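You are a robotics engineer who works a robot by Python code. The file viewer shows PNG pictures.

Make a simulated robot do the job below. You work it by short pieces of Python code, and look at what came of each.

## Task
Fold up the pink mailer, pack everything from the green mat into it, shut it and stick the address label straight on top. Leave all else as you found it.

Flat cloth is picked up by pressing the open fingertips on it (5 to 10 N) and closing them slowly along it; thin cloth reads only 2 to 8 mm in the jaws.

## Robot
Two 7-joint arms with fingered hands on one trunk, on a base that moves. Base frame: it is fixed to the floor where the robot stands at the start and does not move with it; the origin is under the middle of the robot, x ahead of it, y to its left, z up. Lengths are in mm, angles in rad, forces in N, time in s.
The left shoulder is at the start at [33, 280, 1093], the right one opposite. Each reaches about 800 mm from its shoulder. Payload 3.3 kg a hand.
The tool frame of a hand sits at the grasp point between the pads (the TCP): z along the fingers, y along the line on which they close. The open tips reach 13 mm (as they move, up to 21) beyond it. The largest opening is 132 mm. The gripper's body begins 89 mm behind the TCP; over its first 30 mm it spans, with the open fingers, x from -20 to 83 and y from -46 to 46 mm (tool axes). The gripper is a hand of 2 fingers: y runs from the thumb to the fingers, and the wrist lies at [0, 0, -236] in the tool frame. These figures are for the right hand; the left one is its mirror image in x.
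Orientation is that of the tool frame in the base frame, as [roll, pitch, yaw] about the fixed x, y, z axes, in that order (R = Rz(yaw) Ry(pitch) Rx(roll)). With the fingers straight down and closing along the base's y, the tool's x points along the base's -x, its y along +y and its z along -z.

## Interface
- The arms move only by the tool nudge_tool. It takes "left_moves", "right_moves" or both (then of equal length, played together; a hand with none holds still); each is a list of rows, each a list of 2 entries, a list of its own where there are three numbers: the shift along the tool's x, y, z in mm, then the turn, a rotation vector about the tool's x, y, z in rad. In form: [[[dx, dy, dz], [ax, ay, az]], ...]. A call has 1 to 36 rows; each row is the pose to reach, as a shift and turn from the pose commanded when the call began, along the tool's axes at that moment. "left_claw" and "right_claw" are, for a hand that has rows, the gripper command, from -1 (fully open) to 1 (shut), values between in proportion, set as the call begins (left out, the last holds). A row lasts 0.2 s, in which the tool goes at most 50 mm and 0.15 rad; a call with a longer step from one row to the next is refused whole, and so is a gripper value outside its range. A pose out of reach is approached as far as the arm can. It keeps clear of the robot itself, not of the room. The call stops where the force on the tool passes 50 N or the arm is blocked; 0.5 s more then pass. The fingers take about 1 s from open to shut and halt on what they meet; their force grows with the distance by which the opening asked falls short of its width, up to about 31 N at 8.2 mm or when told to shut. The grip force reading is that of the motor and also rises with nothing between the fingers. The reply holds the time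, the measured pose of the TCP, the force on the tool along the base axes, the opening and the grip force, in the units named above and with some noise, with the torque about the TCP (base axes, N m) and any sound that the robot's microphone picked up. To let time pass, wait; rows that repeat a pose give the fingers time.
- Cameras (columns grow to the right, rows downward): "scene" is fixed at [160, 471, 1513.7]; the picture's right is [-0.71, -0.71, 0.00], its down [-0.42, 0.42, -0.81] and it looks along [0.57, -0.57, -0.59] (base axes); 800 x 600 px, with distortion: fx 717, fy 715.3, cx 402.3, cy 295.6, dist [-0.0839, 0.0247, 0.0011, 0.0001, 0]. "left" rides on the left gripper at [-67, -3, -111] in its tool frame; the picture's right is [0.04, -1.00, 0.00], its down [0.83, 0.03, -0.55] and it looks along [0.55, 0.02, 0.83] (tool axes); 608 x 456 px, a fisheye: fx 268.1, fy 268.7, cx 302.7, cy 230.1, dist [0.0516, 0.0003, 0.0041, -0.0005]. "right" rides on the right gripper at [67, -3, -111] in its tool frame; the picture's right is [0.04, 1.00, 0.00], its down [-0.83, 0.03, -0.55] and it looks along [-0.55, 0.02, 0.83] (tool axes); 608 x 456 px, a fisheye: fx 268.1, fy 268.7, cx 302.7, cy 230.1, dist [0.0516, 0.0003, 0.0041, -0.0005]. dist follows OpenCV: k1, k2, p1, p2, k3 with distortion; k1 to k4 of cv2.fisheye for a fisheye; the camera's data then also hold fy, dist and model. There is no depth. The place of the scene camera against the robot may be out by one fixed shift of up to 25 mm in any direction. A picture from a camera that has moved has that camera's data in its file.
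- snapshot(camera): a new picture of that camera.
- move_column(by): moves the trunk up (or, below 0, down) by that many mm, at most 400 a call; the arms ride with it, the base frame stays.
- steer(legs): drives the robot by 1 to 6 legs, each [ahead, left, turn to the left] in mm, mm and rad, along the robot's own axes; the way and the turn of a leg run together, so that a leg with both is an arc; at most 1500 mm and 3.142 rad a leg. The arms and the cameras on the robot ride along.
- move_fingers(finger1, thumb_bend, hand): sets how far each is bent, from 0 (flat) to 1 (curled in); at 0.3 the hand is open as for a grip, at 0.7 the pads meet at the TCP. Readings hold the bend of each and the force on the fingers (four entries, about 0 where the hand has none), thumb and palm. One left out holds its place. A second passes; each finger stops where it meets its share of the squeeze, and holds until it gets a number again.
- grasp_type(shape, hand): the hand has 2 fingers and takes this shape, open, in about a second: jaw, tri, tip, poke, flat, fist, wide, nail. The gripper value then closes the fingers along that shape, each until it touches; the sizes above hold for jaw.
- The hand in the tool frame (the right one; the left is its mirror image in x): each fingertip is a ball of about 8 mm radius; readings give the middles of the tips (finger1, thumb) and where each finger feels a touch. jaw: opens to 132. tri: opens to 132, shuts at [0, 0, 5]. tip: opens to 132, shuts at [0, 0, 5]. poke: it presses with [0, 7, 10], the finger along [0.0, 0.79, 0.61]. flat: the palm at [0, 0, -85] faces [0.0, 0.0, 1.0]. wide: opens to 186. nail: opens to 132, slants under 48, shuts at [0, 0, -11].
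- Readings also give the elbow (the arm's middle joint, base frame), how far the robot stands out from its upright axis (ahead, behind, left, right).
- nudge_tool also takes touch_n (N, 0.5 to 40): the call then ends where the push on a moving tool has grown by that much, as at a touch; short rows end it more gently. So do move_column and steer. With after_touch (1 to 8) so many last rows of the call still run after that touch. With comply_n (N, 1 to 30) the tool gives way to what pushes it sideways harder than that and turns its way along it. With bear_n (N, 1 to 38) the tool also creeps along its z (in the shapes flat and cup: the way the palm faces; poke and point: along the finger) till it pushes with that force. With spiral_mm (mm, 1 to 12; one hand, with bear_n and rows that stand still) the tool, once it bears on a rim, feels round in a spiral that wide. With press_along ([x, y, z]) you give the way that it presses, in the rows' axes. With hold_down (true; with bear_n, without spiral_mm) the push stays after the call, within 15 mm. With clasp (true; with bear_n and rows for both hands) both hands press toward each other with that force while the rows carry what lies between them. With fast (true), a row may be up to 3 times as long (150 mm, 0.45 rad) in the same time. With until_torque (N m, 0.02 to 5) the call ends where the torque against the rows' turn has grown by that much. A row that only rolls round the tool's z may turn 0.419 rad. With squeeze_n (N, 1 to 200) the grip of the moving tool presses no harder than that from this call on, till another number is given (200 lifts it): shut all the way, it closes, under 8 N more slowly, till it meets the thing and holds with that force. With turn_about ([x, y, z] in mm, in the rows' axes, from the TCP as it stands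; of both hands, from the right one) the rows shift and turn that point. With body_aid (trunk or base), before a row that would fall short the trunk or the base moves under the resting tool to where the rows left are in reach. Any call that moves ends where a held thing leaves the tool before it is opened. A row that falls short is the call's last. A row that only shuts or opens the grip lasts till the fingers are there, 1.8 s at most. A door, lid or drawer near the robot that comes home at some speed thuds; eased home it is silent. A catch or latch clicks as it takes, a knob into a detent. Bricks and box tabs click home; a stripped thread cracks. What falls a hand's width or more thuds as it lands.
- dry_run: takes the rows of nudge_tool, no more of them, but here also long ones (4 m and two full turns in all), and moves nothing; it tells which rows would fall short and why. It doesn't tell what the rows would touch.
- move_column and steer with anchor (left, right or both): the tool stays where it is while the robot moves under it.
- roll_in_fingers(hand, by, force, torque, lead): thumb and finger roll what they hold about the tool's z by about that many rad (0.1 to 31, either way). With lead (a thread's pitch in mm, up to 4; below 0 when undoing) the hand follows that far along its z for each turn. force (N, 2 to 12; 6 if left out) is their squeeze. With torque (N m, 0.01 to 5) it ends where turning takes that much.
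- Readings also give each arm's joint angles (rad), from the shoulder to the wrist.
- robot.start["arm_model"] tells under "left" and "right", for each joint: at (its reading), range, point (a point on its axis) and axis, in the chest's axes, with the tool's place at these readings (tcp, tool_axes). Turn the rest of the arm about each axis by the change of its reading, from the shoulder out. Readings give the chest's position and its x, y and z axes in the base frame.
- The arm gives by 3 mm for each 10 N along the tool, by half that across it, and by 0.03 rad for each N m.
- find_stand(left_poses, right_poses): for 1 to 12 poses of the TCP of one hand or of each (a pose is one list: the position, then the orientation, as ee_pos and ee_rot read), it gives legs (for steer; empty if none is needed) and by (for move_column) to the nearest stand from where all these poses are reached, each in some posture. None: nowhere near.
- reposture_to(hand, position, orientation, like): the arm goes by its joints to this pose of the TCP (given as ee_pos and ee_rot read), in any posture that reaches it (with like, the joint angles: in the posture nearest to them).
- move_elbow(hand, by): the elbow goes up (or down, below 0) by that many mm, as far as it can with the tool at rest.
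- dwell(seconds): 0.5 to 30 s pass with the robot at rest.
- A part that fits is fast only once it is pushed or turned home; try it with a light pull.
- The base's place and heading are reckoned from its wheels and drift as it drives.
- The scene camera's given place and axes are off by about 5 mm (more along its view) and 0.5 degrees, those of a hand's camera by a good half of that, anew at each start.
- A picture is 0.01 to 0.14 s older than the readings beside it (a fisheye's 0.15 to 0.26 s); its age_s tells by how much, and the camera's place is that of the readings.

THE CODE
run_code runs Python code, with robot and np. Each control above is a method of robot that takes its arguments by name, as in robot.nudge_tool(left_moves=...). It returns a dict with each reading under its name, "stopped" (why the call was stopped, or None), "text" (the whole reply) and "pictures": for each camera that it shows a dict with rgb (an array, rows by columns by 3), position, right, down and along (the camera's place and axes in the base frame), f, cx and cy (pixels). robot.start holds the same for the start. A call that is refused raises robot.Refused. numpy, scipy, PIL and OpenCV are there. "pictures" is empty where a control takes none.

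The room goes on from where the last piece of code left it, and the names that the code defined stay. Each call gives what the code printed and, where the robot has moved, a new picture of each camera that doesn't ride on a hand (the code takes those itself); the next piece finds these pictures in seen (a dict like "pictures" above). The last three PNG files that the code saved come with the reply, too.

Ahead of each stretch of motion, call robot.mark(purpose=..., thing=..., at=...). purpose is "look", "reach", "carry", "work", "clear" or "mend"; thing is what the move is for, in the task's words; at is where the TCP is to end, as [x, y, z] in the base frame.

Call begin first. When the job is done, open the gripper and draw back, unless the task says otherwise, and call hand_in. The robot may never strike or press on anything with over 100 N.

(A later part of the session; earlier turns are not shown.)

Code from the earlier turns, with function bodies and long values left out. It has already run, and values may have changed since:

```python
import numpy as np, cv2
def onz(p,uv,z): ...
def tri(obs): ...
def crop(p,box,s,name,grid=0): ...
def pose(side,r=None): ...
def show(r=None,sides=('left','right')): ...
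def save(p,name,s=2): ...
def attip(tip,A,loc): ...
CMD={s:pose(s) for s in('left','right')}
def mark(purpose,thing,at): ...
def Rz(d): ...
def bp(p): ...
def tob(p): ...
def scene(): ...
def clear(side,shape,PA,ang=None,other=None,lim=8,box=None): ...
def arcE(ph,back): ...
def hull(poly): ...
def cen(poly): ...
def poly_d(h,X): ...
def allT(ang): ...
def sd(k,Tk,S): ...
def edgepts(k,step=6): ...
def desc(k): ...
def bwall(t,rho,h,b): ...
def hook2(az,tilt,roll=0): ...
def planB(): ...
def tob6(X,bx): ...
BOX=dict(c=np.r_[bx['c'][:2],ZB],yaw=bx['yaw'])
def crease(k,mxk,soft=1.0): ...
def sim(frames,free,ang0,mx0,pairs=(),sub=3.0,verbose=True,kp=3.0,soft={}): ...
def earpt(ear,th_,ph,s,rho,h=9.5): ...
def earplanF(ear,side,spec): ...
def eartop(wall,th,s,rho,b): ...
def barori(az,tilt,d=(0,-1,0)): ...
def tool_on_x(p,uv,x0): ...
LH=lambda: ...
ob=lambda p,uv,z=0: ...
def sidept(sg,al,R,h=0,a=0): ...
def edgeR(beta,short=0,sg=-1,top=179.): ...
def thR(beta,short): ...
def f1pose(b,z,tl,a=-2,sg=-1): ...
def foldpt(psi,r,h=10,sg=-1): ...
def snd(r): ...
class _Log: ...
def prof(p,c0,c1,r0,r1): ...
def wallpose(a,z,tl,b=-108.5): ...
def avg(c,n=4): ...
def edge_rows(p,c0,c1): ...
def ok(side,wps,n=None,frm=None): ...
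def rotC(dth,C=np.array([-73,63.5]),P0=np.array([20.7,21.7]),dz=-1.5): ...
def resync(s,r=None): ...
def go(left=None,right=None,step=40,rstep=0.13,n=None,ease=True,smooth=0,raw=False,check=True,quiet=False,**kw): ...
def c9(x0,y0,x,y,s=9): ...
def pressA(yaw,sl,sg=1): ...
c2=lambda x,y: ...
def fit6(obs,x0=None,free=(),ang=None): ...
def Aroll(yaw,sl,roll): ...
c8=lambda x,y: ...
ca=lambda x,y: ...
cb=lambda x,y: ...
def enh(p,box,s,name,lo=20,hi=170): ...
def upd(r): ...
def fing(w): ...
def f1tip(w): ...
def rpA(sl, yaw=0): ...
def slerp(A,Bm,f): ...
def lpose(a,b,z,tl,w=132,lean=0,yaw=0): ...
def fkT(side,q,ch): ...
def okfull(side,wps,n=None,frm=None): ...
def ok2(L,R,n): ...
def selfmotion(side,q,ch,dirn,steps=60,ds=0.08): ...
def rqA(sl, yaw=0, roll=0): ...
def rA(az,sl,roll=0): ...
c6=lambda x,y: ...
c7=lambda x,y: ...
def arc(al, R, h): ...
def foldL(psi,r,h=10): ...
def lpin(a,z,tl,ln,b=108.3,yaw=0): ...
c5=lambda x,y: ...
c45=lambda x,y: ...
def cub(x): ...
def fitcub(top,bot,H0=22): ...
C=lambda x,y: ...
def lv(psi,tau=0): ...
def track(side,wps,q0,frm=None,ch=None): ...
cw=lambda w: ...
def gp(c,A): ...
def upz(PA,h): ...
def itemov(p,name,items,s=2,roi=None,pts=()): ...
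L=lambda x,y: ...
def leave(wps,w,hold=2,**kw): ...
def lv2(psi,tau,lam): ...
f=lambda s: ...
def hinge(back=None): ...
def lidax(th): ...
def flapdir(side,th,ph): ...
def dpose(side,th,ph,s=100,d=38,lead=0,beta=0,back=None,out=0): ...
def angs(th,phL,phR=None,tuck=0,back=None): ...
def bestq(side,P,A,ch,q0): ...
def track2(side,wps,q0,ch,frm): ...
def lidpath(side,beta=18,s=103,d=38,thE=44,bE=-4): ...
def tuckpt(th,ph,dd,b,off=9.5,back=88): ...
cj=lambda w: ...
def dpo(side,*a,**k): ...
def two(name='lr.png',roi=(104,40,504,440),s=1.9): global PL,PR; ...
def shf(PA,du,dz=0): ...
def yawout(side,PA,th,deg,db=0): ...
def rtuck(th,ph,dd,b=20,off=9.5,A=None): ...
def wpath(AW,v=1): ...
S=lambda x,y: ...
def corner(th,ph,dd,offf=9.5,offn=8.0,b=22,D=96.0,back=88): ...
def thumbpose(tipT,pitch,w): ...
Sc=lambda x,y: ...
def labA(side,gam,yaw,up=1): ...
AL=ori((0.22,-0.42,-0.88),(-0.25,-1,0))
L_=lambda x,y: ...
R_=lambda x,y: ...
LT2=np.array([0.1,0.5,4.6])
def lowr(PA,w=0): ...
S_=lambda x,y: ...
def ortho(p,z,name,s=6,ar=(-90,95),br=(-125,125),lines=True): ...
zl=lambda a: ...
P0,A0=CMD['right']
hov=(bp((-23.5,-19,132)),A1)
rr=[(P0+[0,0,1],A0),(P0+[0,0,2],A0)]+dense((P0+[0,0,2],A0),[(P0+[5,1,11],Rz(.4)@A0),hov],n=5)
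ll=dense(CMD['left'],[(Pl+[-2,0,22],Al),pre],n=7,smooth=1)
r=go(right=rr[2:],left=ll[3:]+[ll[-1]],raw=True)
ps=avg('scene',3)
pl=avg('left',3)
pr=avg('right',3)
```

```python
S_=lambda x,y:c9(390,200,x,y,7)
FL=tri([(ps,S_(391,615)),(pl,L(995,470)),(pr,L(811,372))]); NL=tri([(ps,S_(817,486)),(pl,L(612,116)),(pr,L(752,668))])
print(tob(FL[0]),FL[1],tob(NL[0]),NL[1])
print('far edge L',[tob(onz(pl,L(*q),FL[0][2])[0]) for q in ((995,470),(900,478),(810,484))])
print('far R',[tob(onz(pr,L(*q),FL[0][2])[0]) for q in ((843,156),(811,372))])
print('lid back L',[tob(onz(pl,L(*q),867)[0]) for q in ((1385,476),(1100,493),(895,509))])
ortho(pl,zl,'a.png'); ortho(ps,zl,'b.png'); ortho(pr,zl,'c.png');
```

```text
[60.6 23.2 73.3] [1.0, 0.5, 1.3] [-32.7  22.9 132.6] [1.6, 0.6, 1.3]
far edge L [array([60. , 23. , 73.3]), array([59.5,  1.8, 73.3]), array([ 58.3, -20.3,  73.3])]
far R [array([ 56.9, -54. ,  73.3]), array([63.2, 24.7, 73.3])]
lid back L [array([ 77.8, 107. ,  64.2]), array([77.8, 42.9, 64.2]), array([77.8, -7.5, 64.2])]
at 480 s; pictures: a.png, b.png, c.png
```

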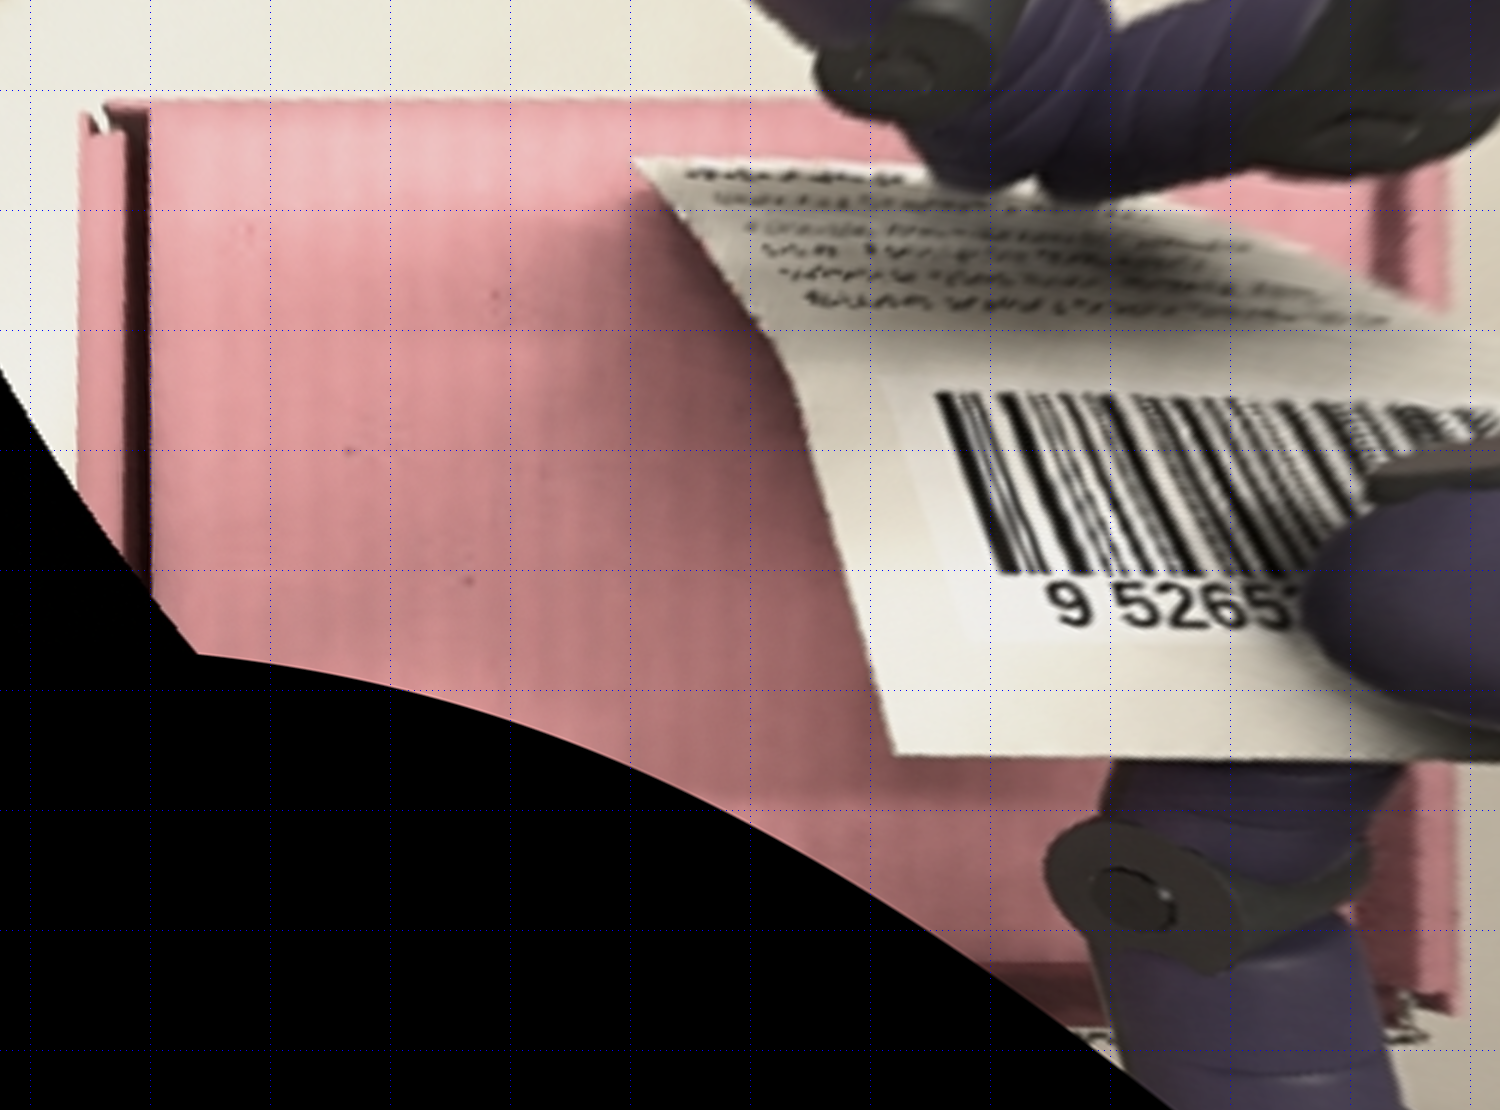

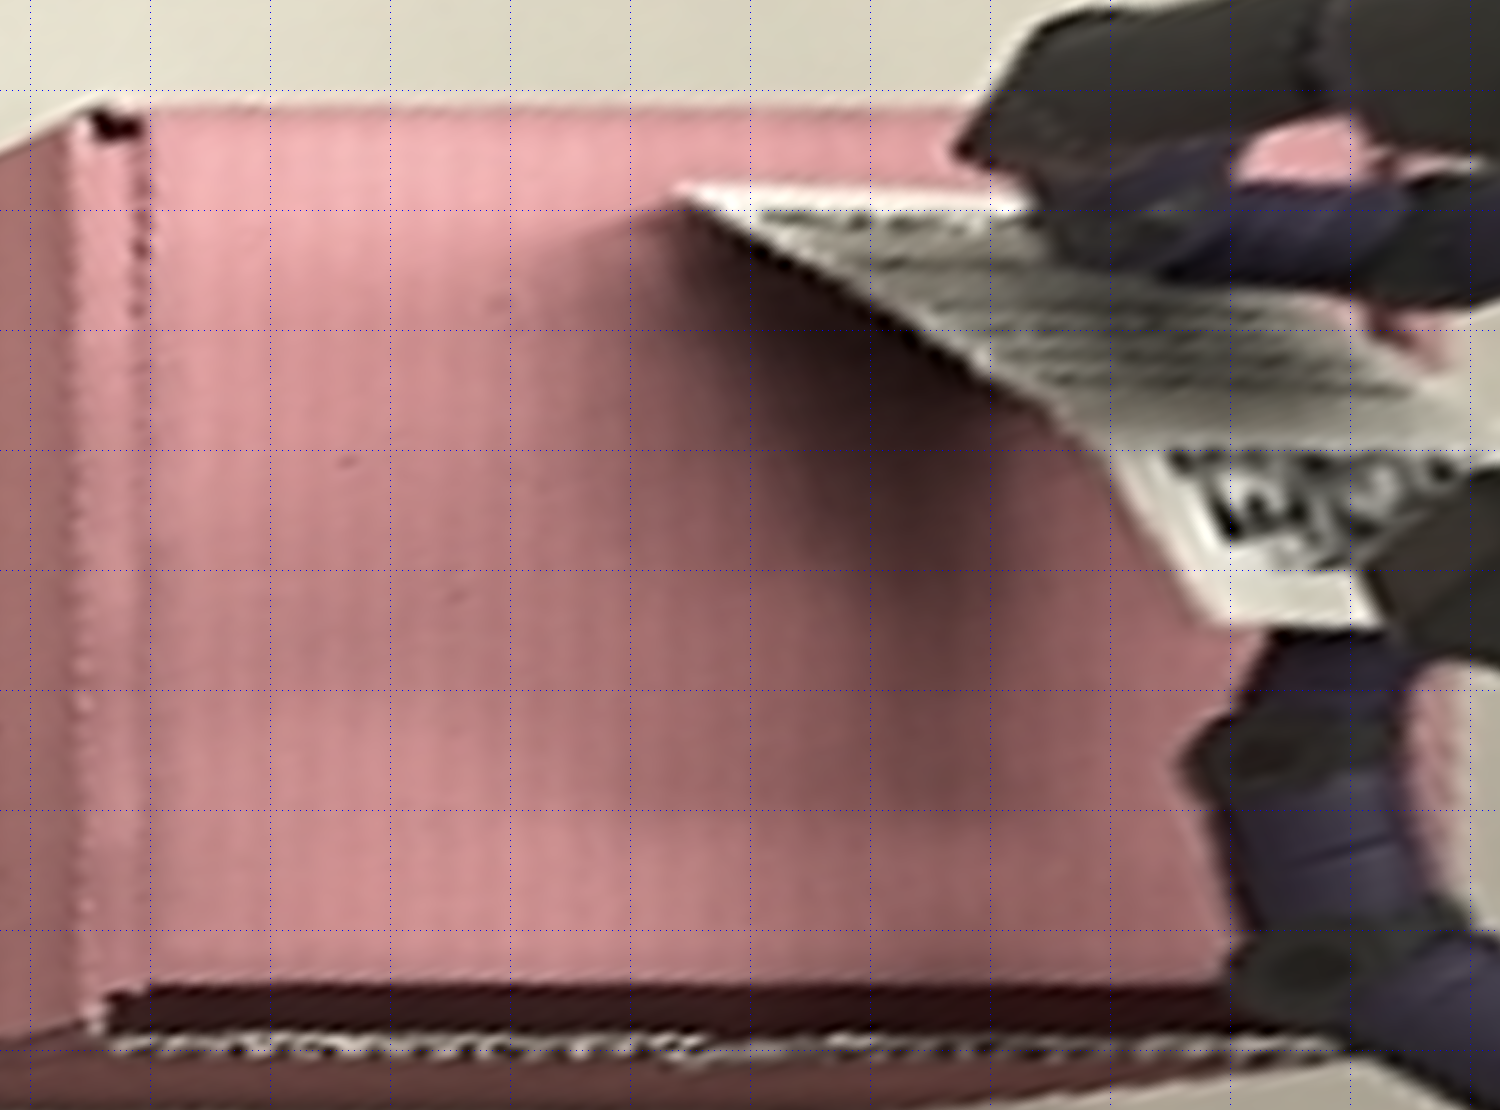

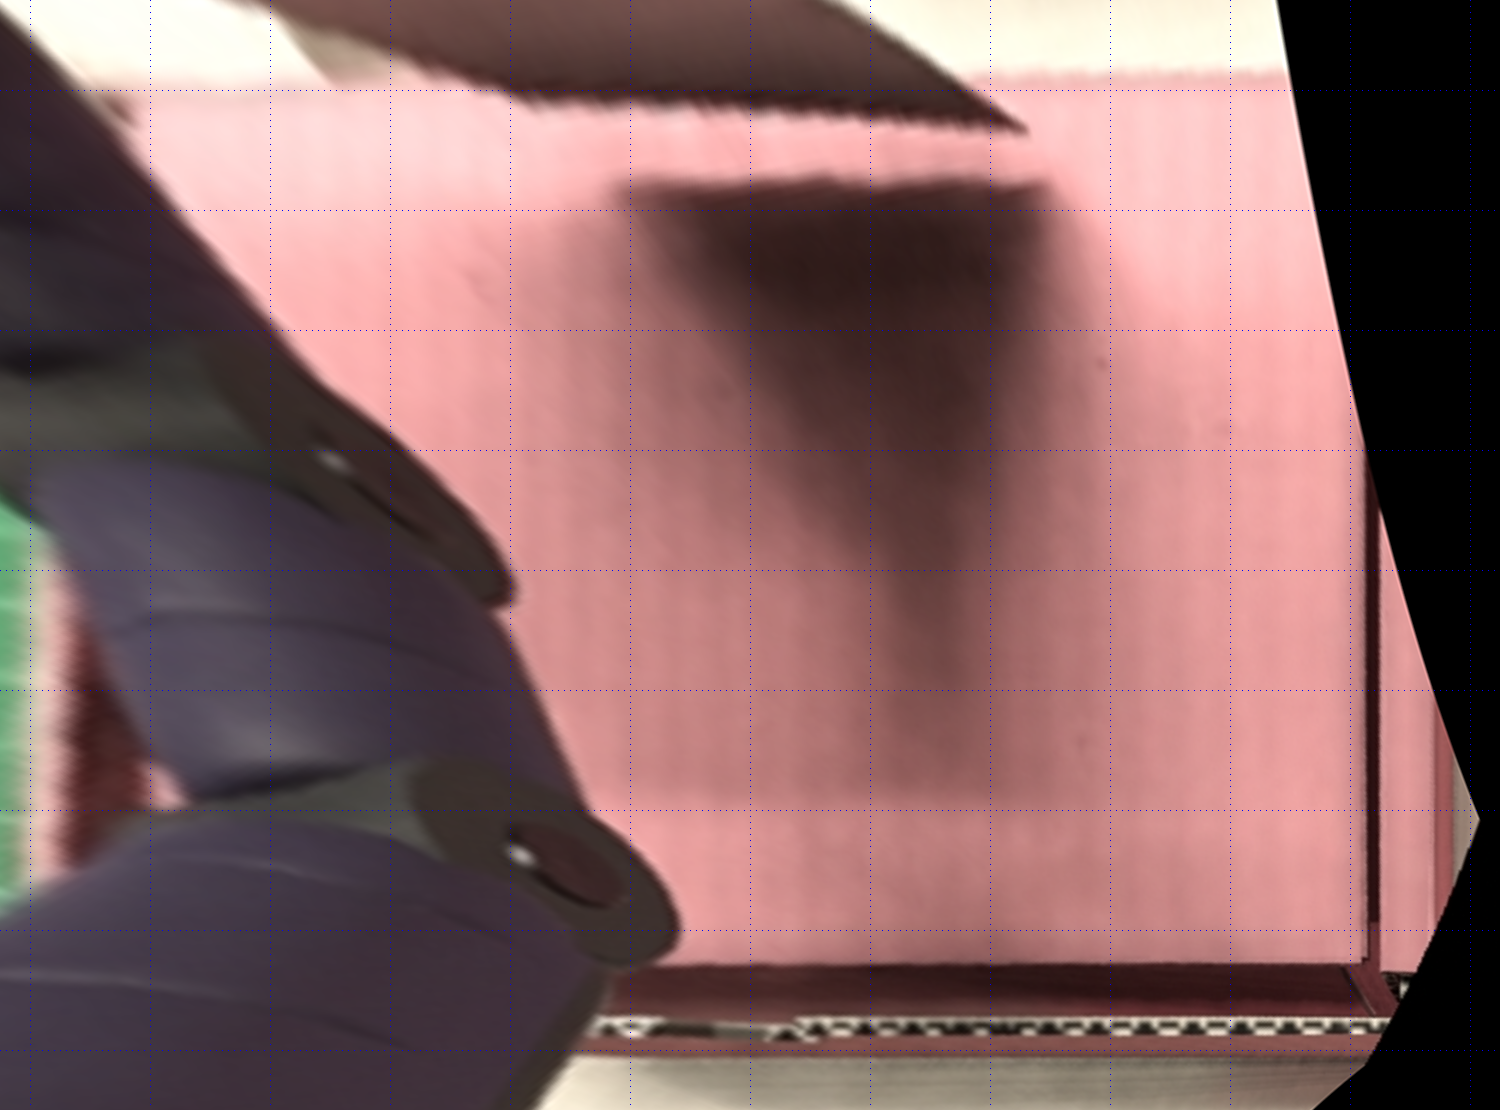

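```python
resync('right'); resync('left')
P0,A0=CMD['right']
A2=Rz(0.5)@A0
wr=[(bp((-26,-16.3,121)),Rz(.2)@A0),(bp((-31.5,-16.5,112)),A2),(bp((-35,-16.6,104.8)),A2)]
lp=attip(bp((38,-16,80.5)),AL,LT2)
print([lowr((bp((-35-k,-16.6,106+k*0.1)),A2),14)['f1'] for k in (0,5,10,15,20,25,30,40)])
print(clear('right',fing(0),wr[-1],lim=10,other=('left',fing(0),attip(bp((38,-16,72)),AL,LT2))))
mark('mend','address label',wr[-1][0])
r=go(right=wr,left=[lp],n=6)
mark('work','address label',lp[0]-[0,0,7])
resync('left'); Pl,Al=CMD['left']
dn=list(Al.T@np.array([0,0,-1.]))
r=go(left=[(Pl,Al)]*5,raw=True,bear_n=9,press_along=[float(x) for x in dn],hold_down=True,squeeze_n=200)
ps=avg('scene',3); pl=avg('left',3); pr=avg('right',3)
crop(ps,(390,200,590,380),7,'s.png'); ortho(pl,zl,'a.png'); save(pr,'r.png',2.5)
for s in('left','right'): print(tob(pose(s)[0]))
```

```text
[7.1, 8.1, 9.2, 10.2, 11.3, 12.4, 14.5, 20.1]
{'f1-front': 8.0}
NOTE ['stops so far: 1, the hardest at 54 N']
t 481.9 stopped: None {}
left P [ 638.5 -478.9  889.1] z [0.22, -0.42, -0.88] y [-0.34, -0.88, 0.34] F [ 0.4 -1.   0.4] w 0.0 gf 16.0 ff [0.1, 0.1, 0.0, 0.0, 0.0, 0.0]
    q [1.51, 0.058, -1.923, 1.293, -0.716, -0.063, 0.948] elbow [ 485.1 -178.3 1230.7] tips [[-0.2, 7.6, 5.6], [0.1, -2.7, 3.6]]
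right P [ 569.8 -488.   906.6] z [0.81, 0.46, -0.35] y [-0.39, -0.01, -0.92] F [ 0.4 -0.1  0. ] w 3.5 gf 16.5 ff [10.5, 0.0, 0.0, 0.0, 11.4, 0.0]
    q [0.707, 0.447, -1.941, 1.948, 1.089, -0.752, -2.466] elbow [ 359.9 -831.4 1042.7] tips [[-0.9, 8.4, 3.6], [0.6, -4.2, 3.1]]
NOTE ['stops so far: 1, the hardest at 54 N']
t 483.2 stopped: None {}
left P [ 639.5 -480.3  880.5] z [0.22, -0.43, -0.88] y [-0.34, -0.88, 0.34] F [-1.4  2.2  8.6] w 0.0 gf 31.5 ff [0.0, 0.0, 0.1, 0.0, 0.0, 0.0]
    q [1.491, 0.051, -1.929, 1.271, -0.7, -0.063, 0.929] elbow [ 485.5 -179.  1224.1] tips [[-0.2, 8.2, 5.2], [0.2, -1.1, 2.4]]
[ 36.6 -14.9  77.7]
[-33.7 -16.9 103.5]
at 483 s; pictures: scene, s.png, a.png, r.png
```

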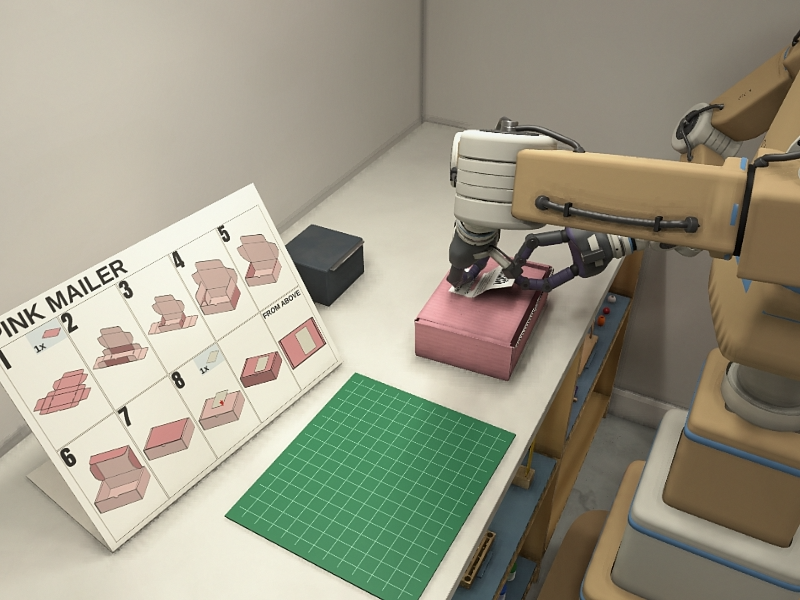

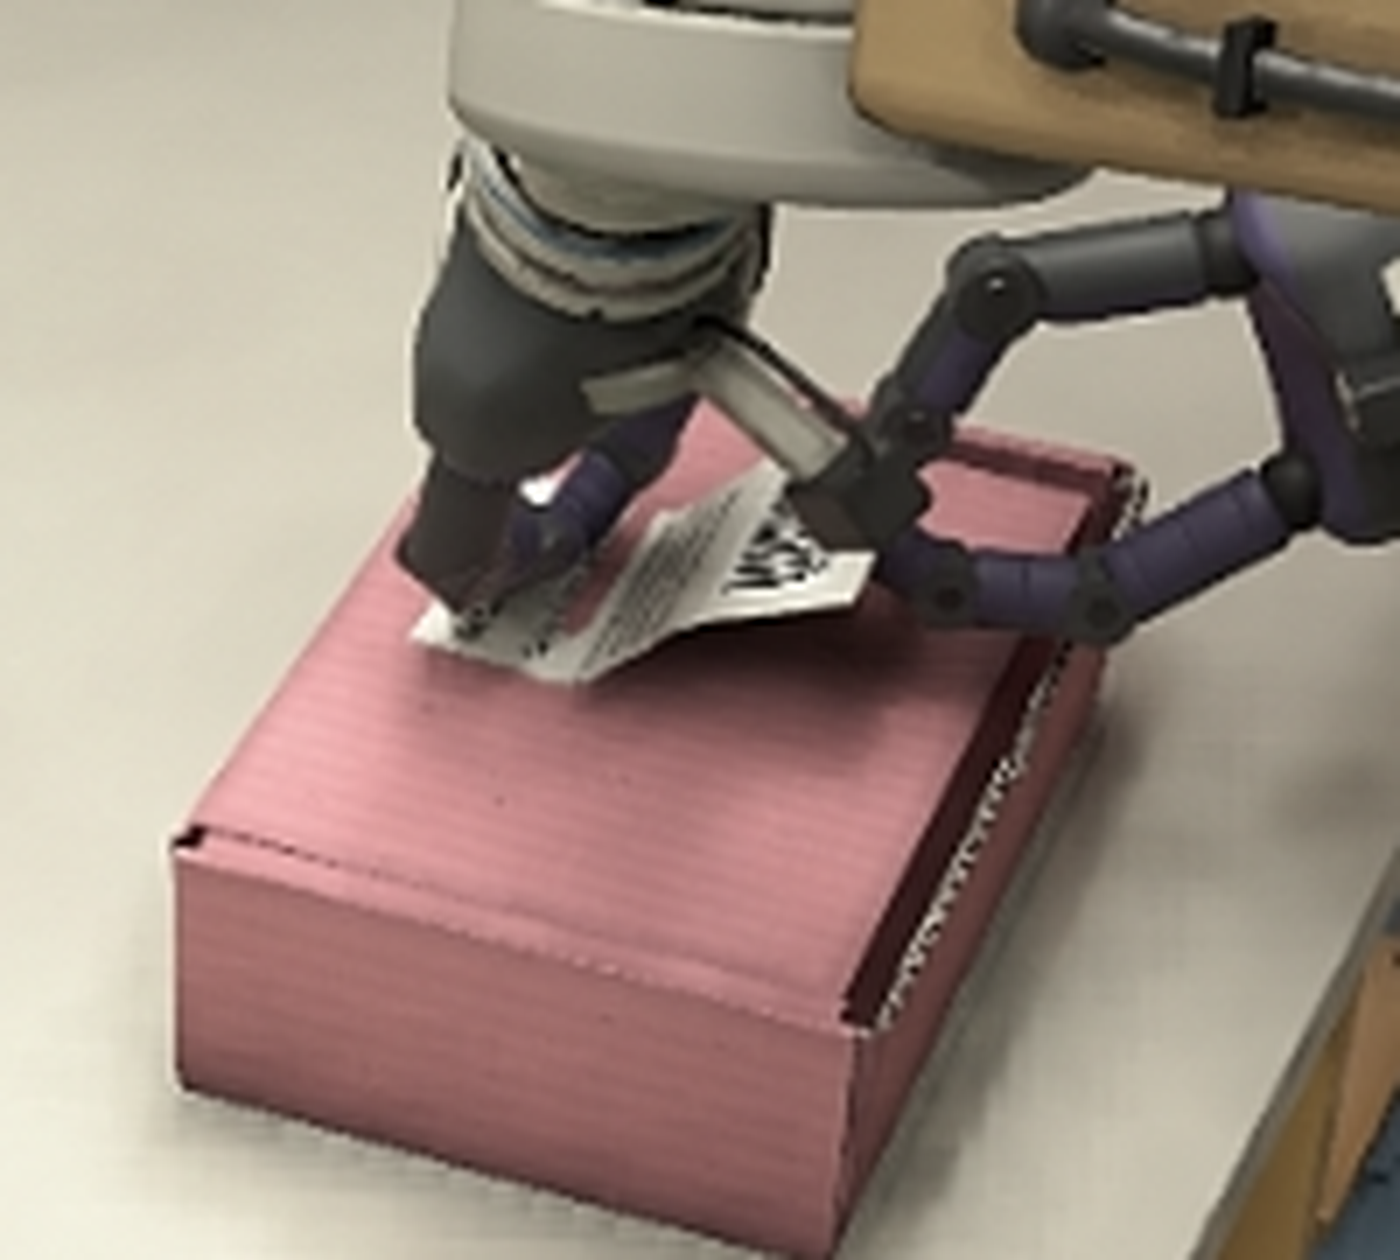

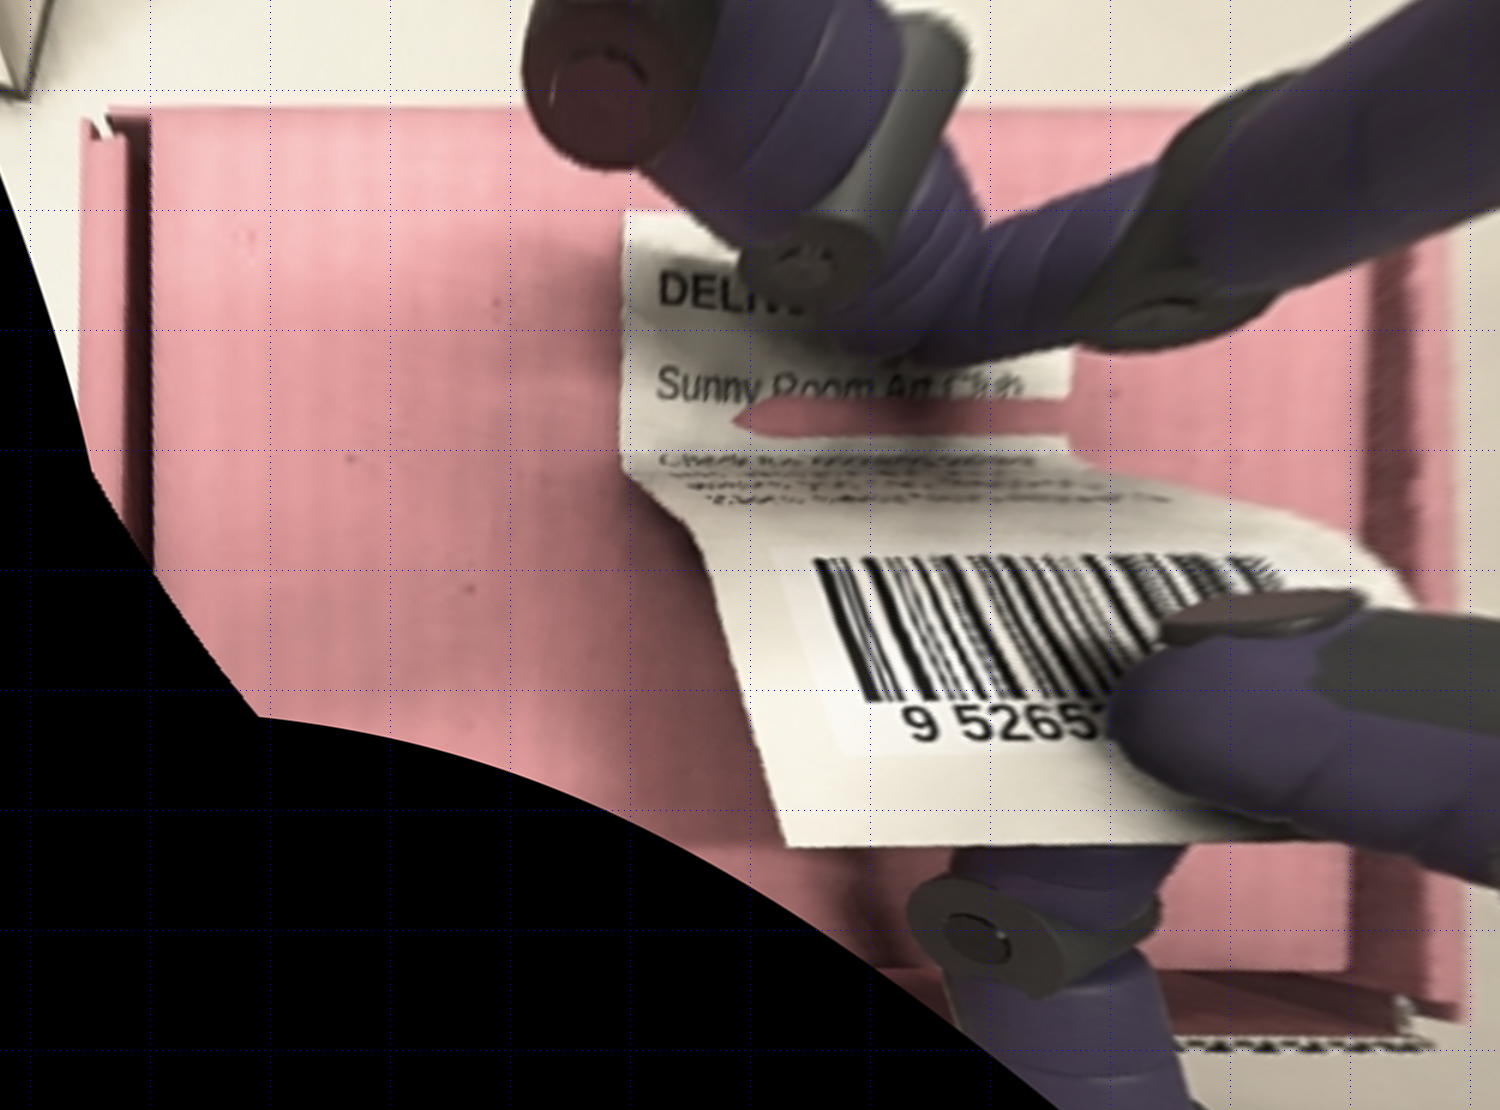

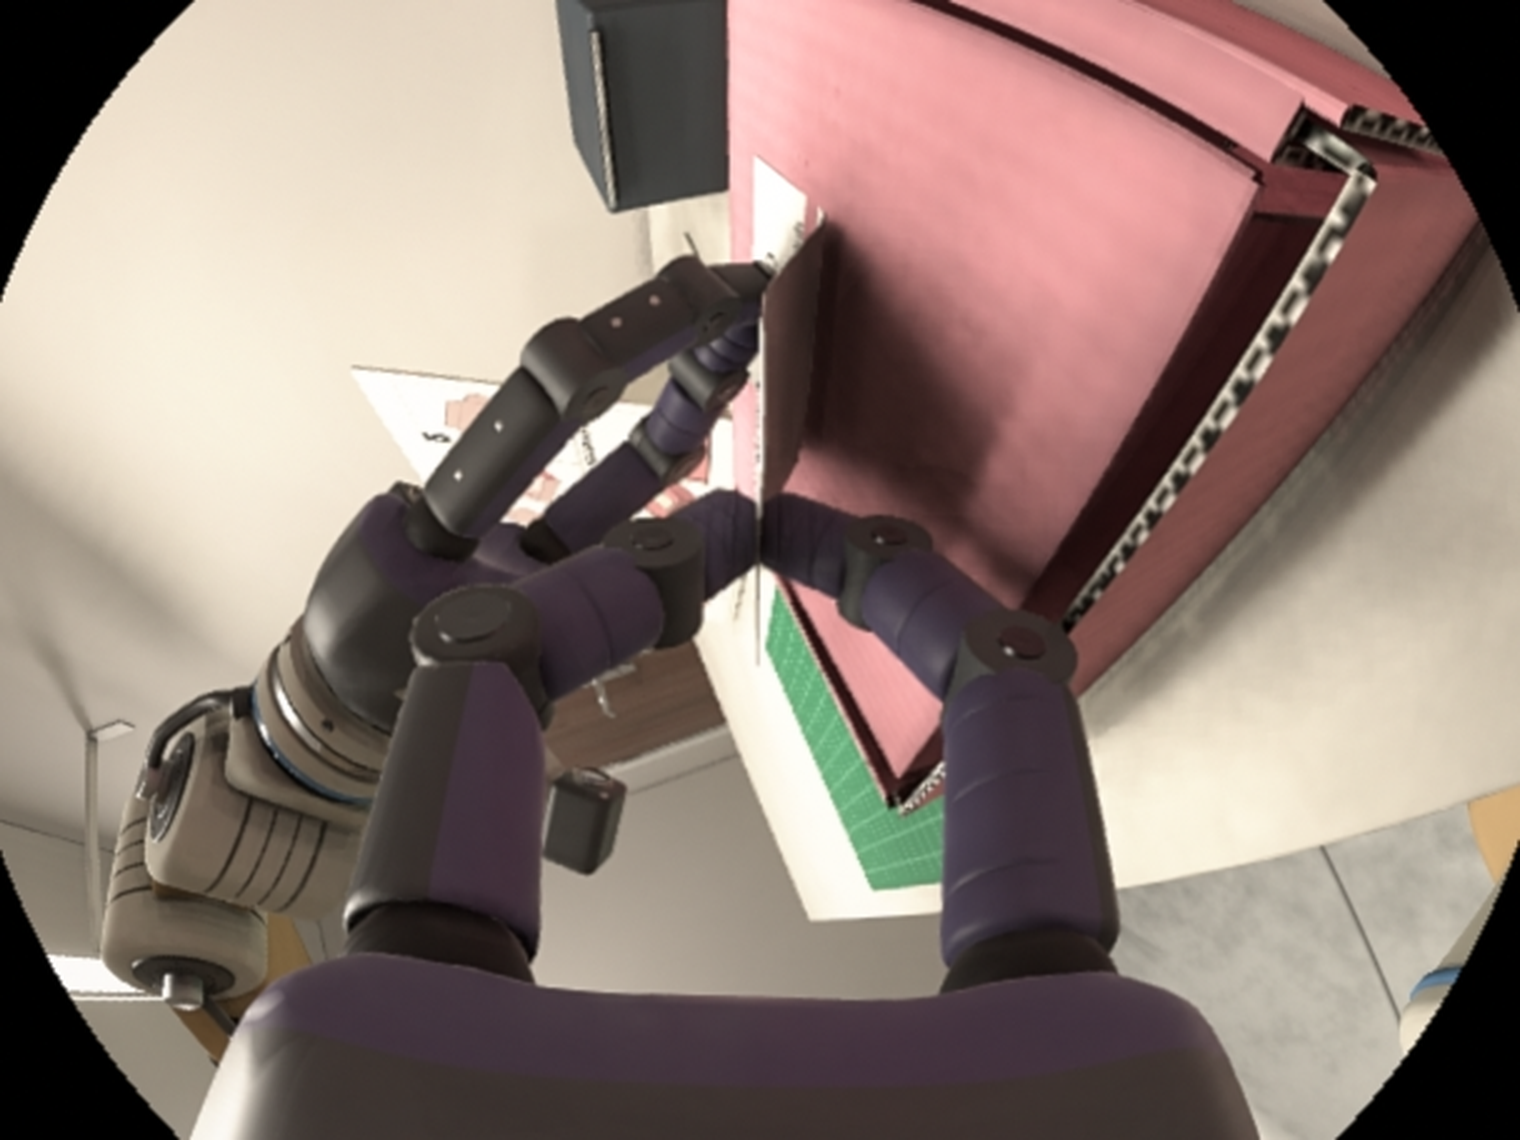

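```python
resync('right')
P0,A0=CMD['right']; ea=Rz(BOX['yaw'])@np.array([1.,0,0])
rr=[(P0+[0,0,0.8],A0),(P0+[0,0,1.2],A0)]+[(P0+[0,0,1.2]-ea*k,A0) for k in (4,9,14,19,24)]
print([lowr(x,14)['f1'] for x in rr])
mark('clear','address label',rr[-1][0])
r=go(right=rr,raw=True,right_claw=cj(14),squeeze_n=200,touch_n=5)
show()
ps=avg('scene',3); pl=avg('left',3); pr=avg('right',3)
crop(ps,(390,200,590,380),7,'s.png'); ortho(pl,zl,'a.png'); save(pr,'r.png',2.5)
for s in('left','right'): print(tob(pose(s)[0]))
```

```text
[5.7, 6.1, 6.6, 7.2, 7.6, 8.1, 8.6]
NOTE ['stops so far: 1, the hardest at 54 N', "stopped in row 6 (right hand): the force on the tool changed by as much as was asked; the commanded pose now lies on the row's line, as far along as the tool got"]
t 485.4 stopped: stopped in row 6 (right hand): the force on the tool changed by as much as was asked; the commanded pose now lies on the row's line, as far along as the tool got {}
right P [ 562.6 -488.8  906.6] z [0.81, 0.46, -0.35] y [-0.39, -0.01, -0.92] F [0.5 1.1 0.1] w 13.0 gf 0.1 ff [0.4, 0.1, 0.0, 0.1, 0.1, 0.0]
    q [0.686, 0.449, -1.943, 1.962, 1.115, -0.74, -2.501] elbow [ 351.4 -832.4 1041.6] tips [[0.2, 11.5, 2.4], [-1.1, -9.4, 2.7]]
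t 485.4 stopped: stopped in row 6 (right hand): the force on the tool changed by as much as was asked; the commanded pose now lies on the row's line, as far along as the tool got {}
left P [ 640.8 -480.2  879.5] z [0.22, -0.43, -0.88] y [-0.34, -0.88, 0.34] F [-1.7  0.4  8.6] w 0.0 gf 31.2 ff [0.0, 0.0, 0.0, 0.0, 0.1, 0.0]
    q [1.489, 0.049, -1.929, 1.267, -0.7, -0.061, 0.929] elbow [ 486.3 -183.4 1223.4] tips [[-0.2, 8.2, 5.2], [0.2, -1.1, 2.4]]
right P [ 562.6 -488.8  906.6] z [0.81, 0.46, -0.35] y [-0.39, -0.01, -0.92] F [0.5 1.1 0.1] w 13.0 gf 0.1 ff [0.4, 0.1, 0.0, 0.1, 0.1, 0.0]
    q [0.686, 0.449, -1.943, 1.962, 1.115, -0.74, -2.501] elbow [ 351.4 -832.4 1041.6] tips [[0.2, 11.5, 2.4], [-1.1, -9.4, 2.7]]
[ 37.9 -14.9  76.7]
[-40.7 -17.2 103.8]
at 485 s; pictures: scene, s.png, a.png, r.png
```

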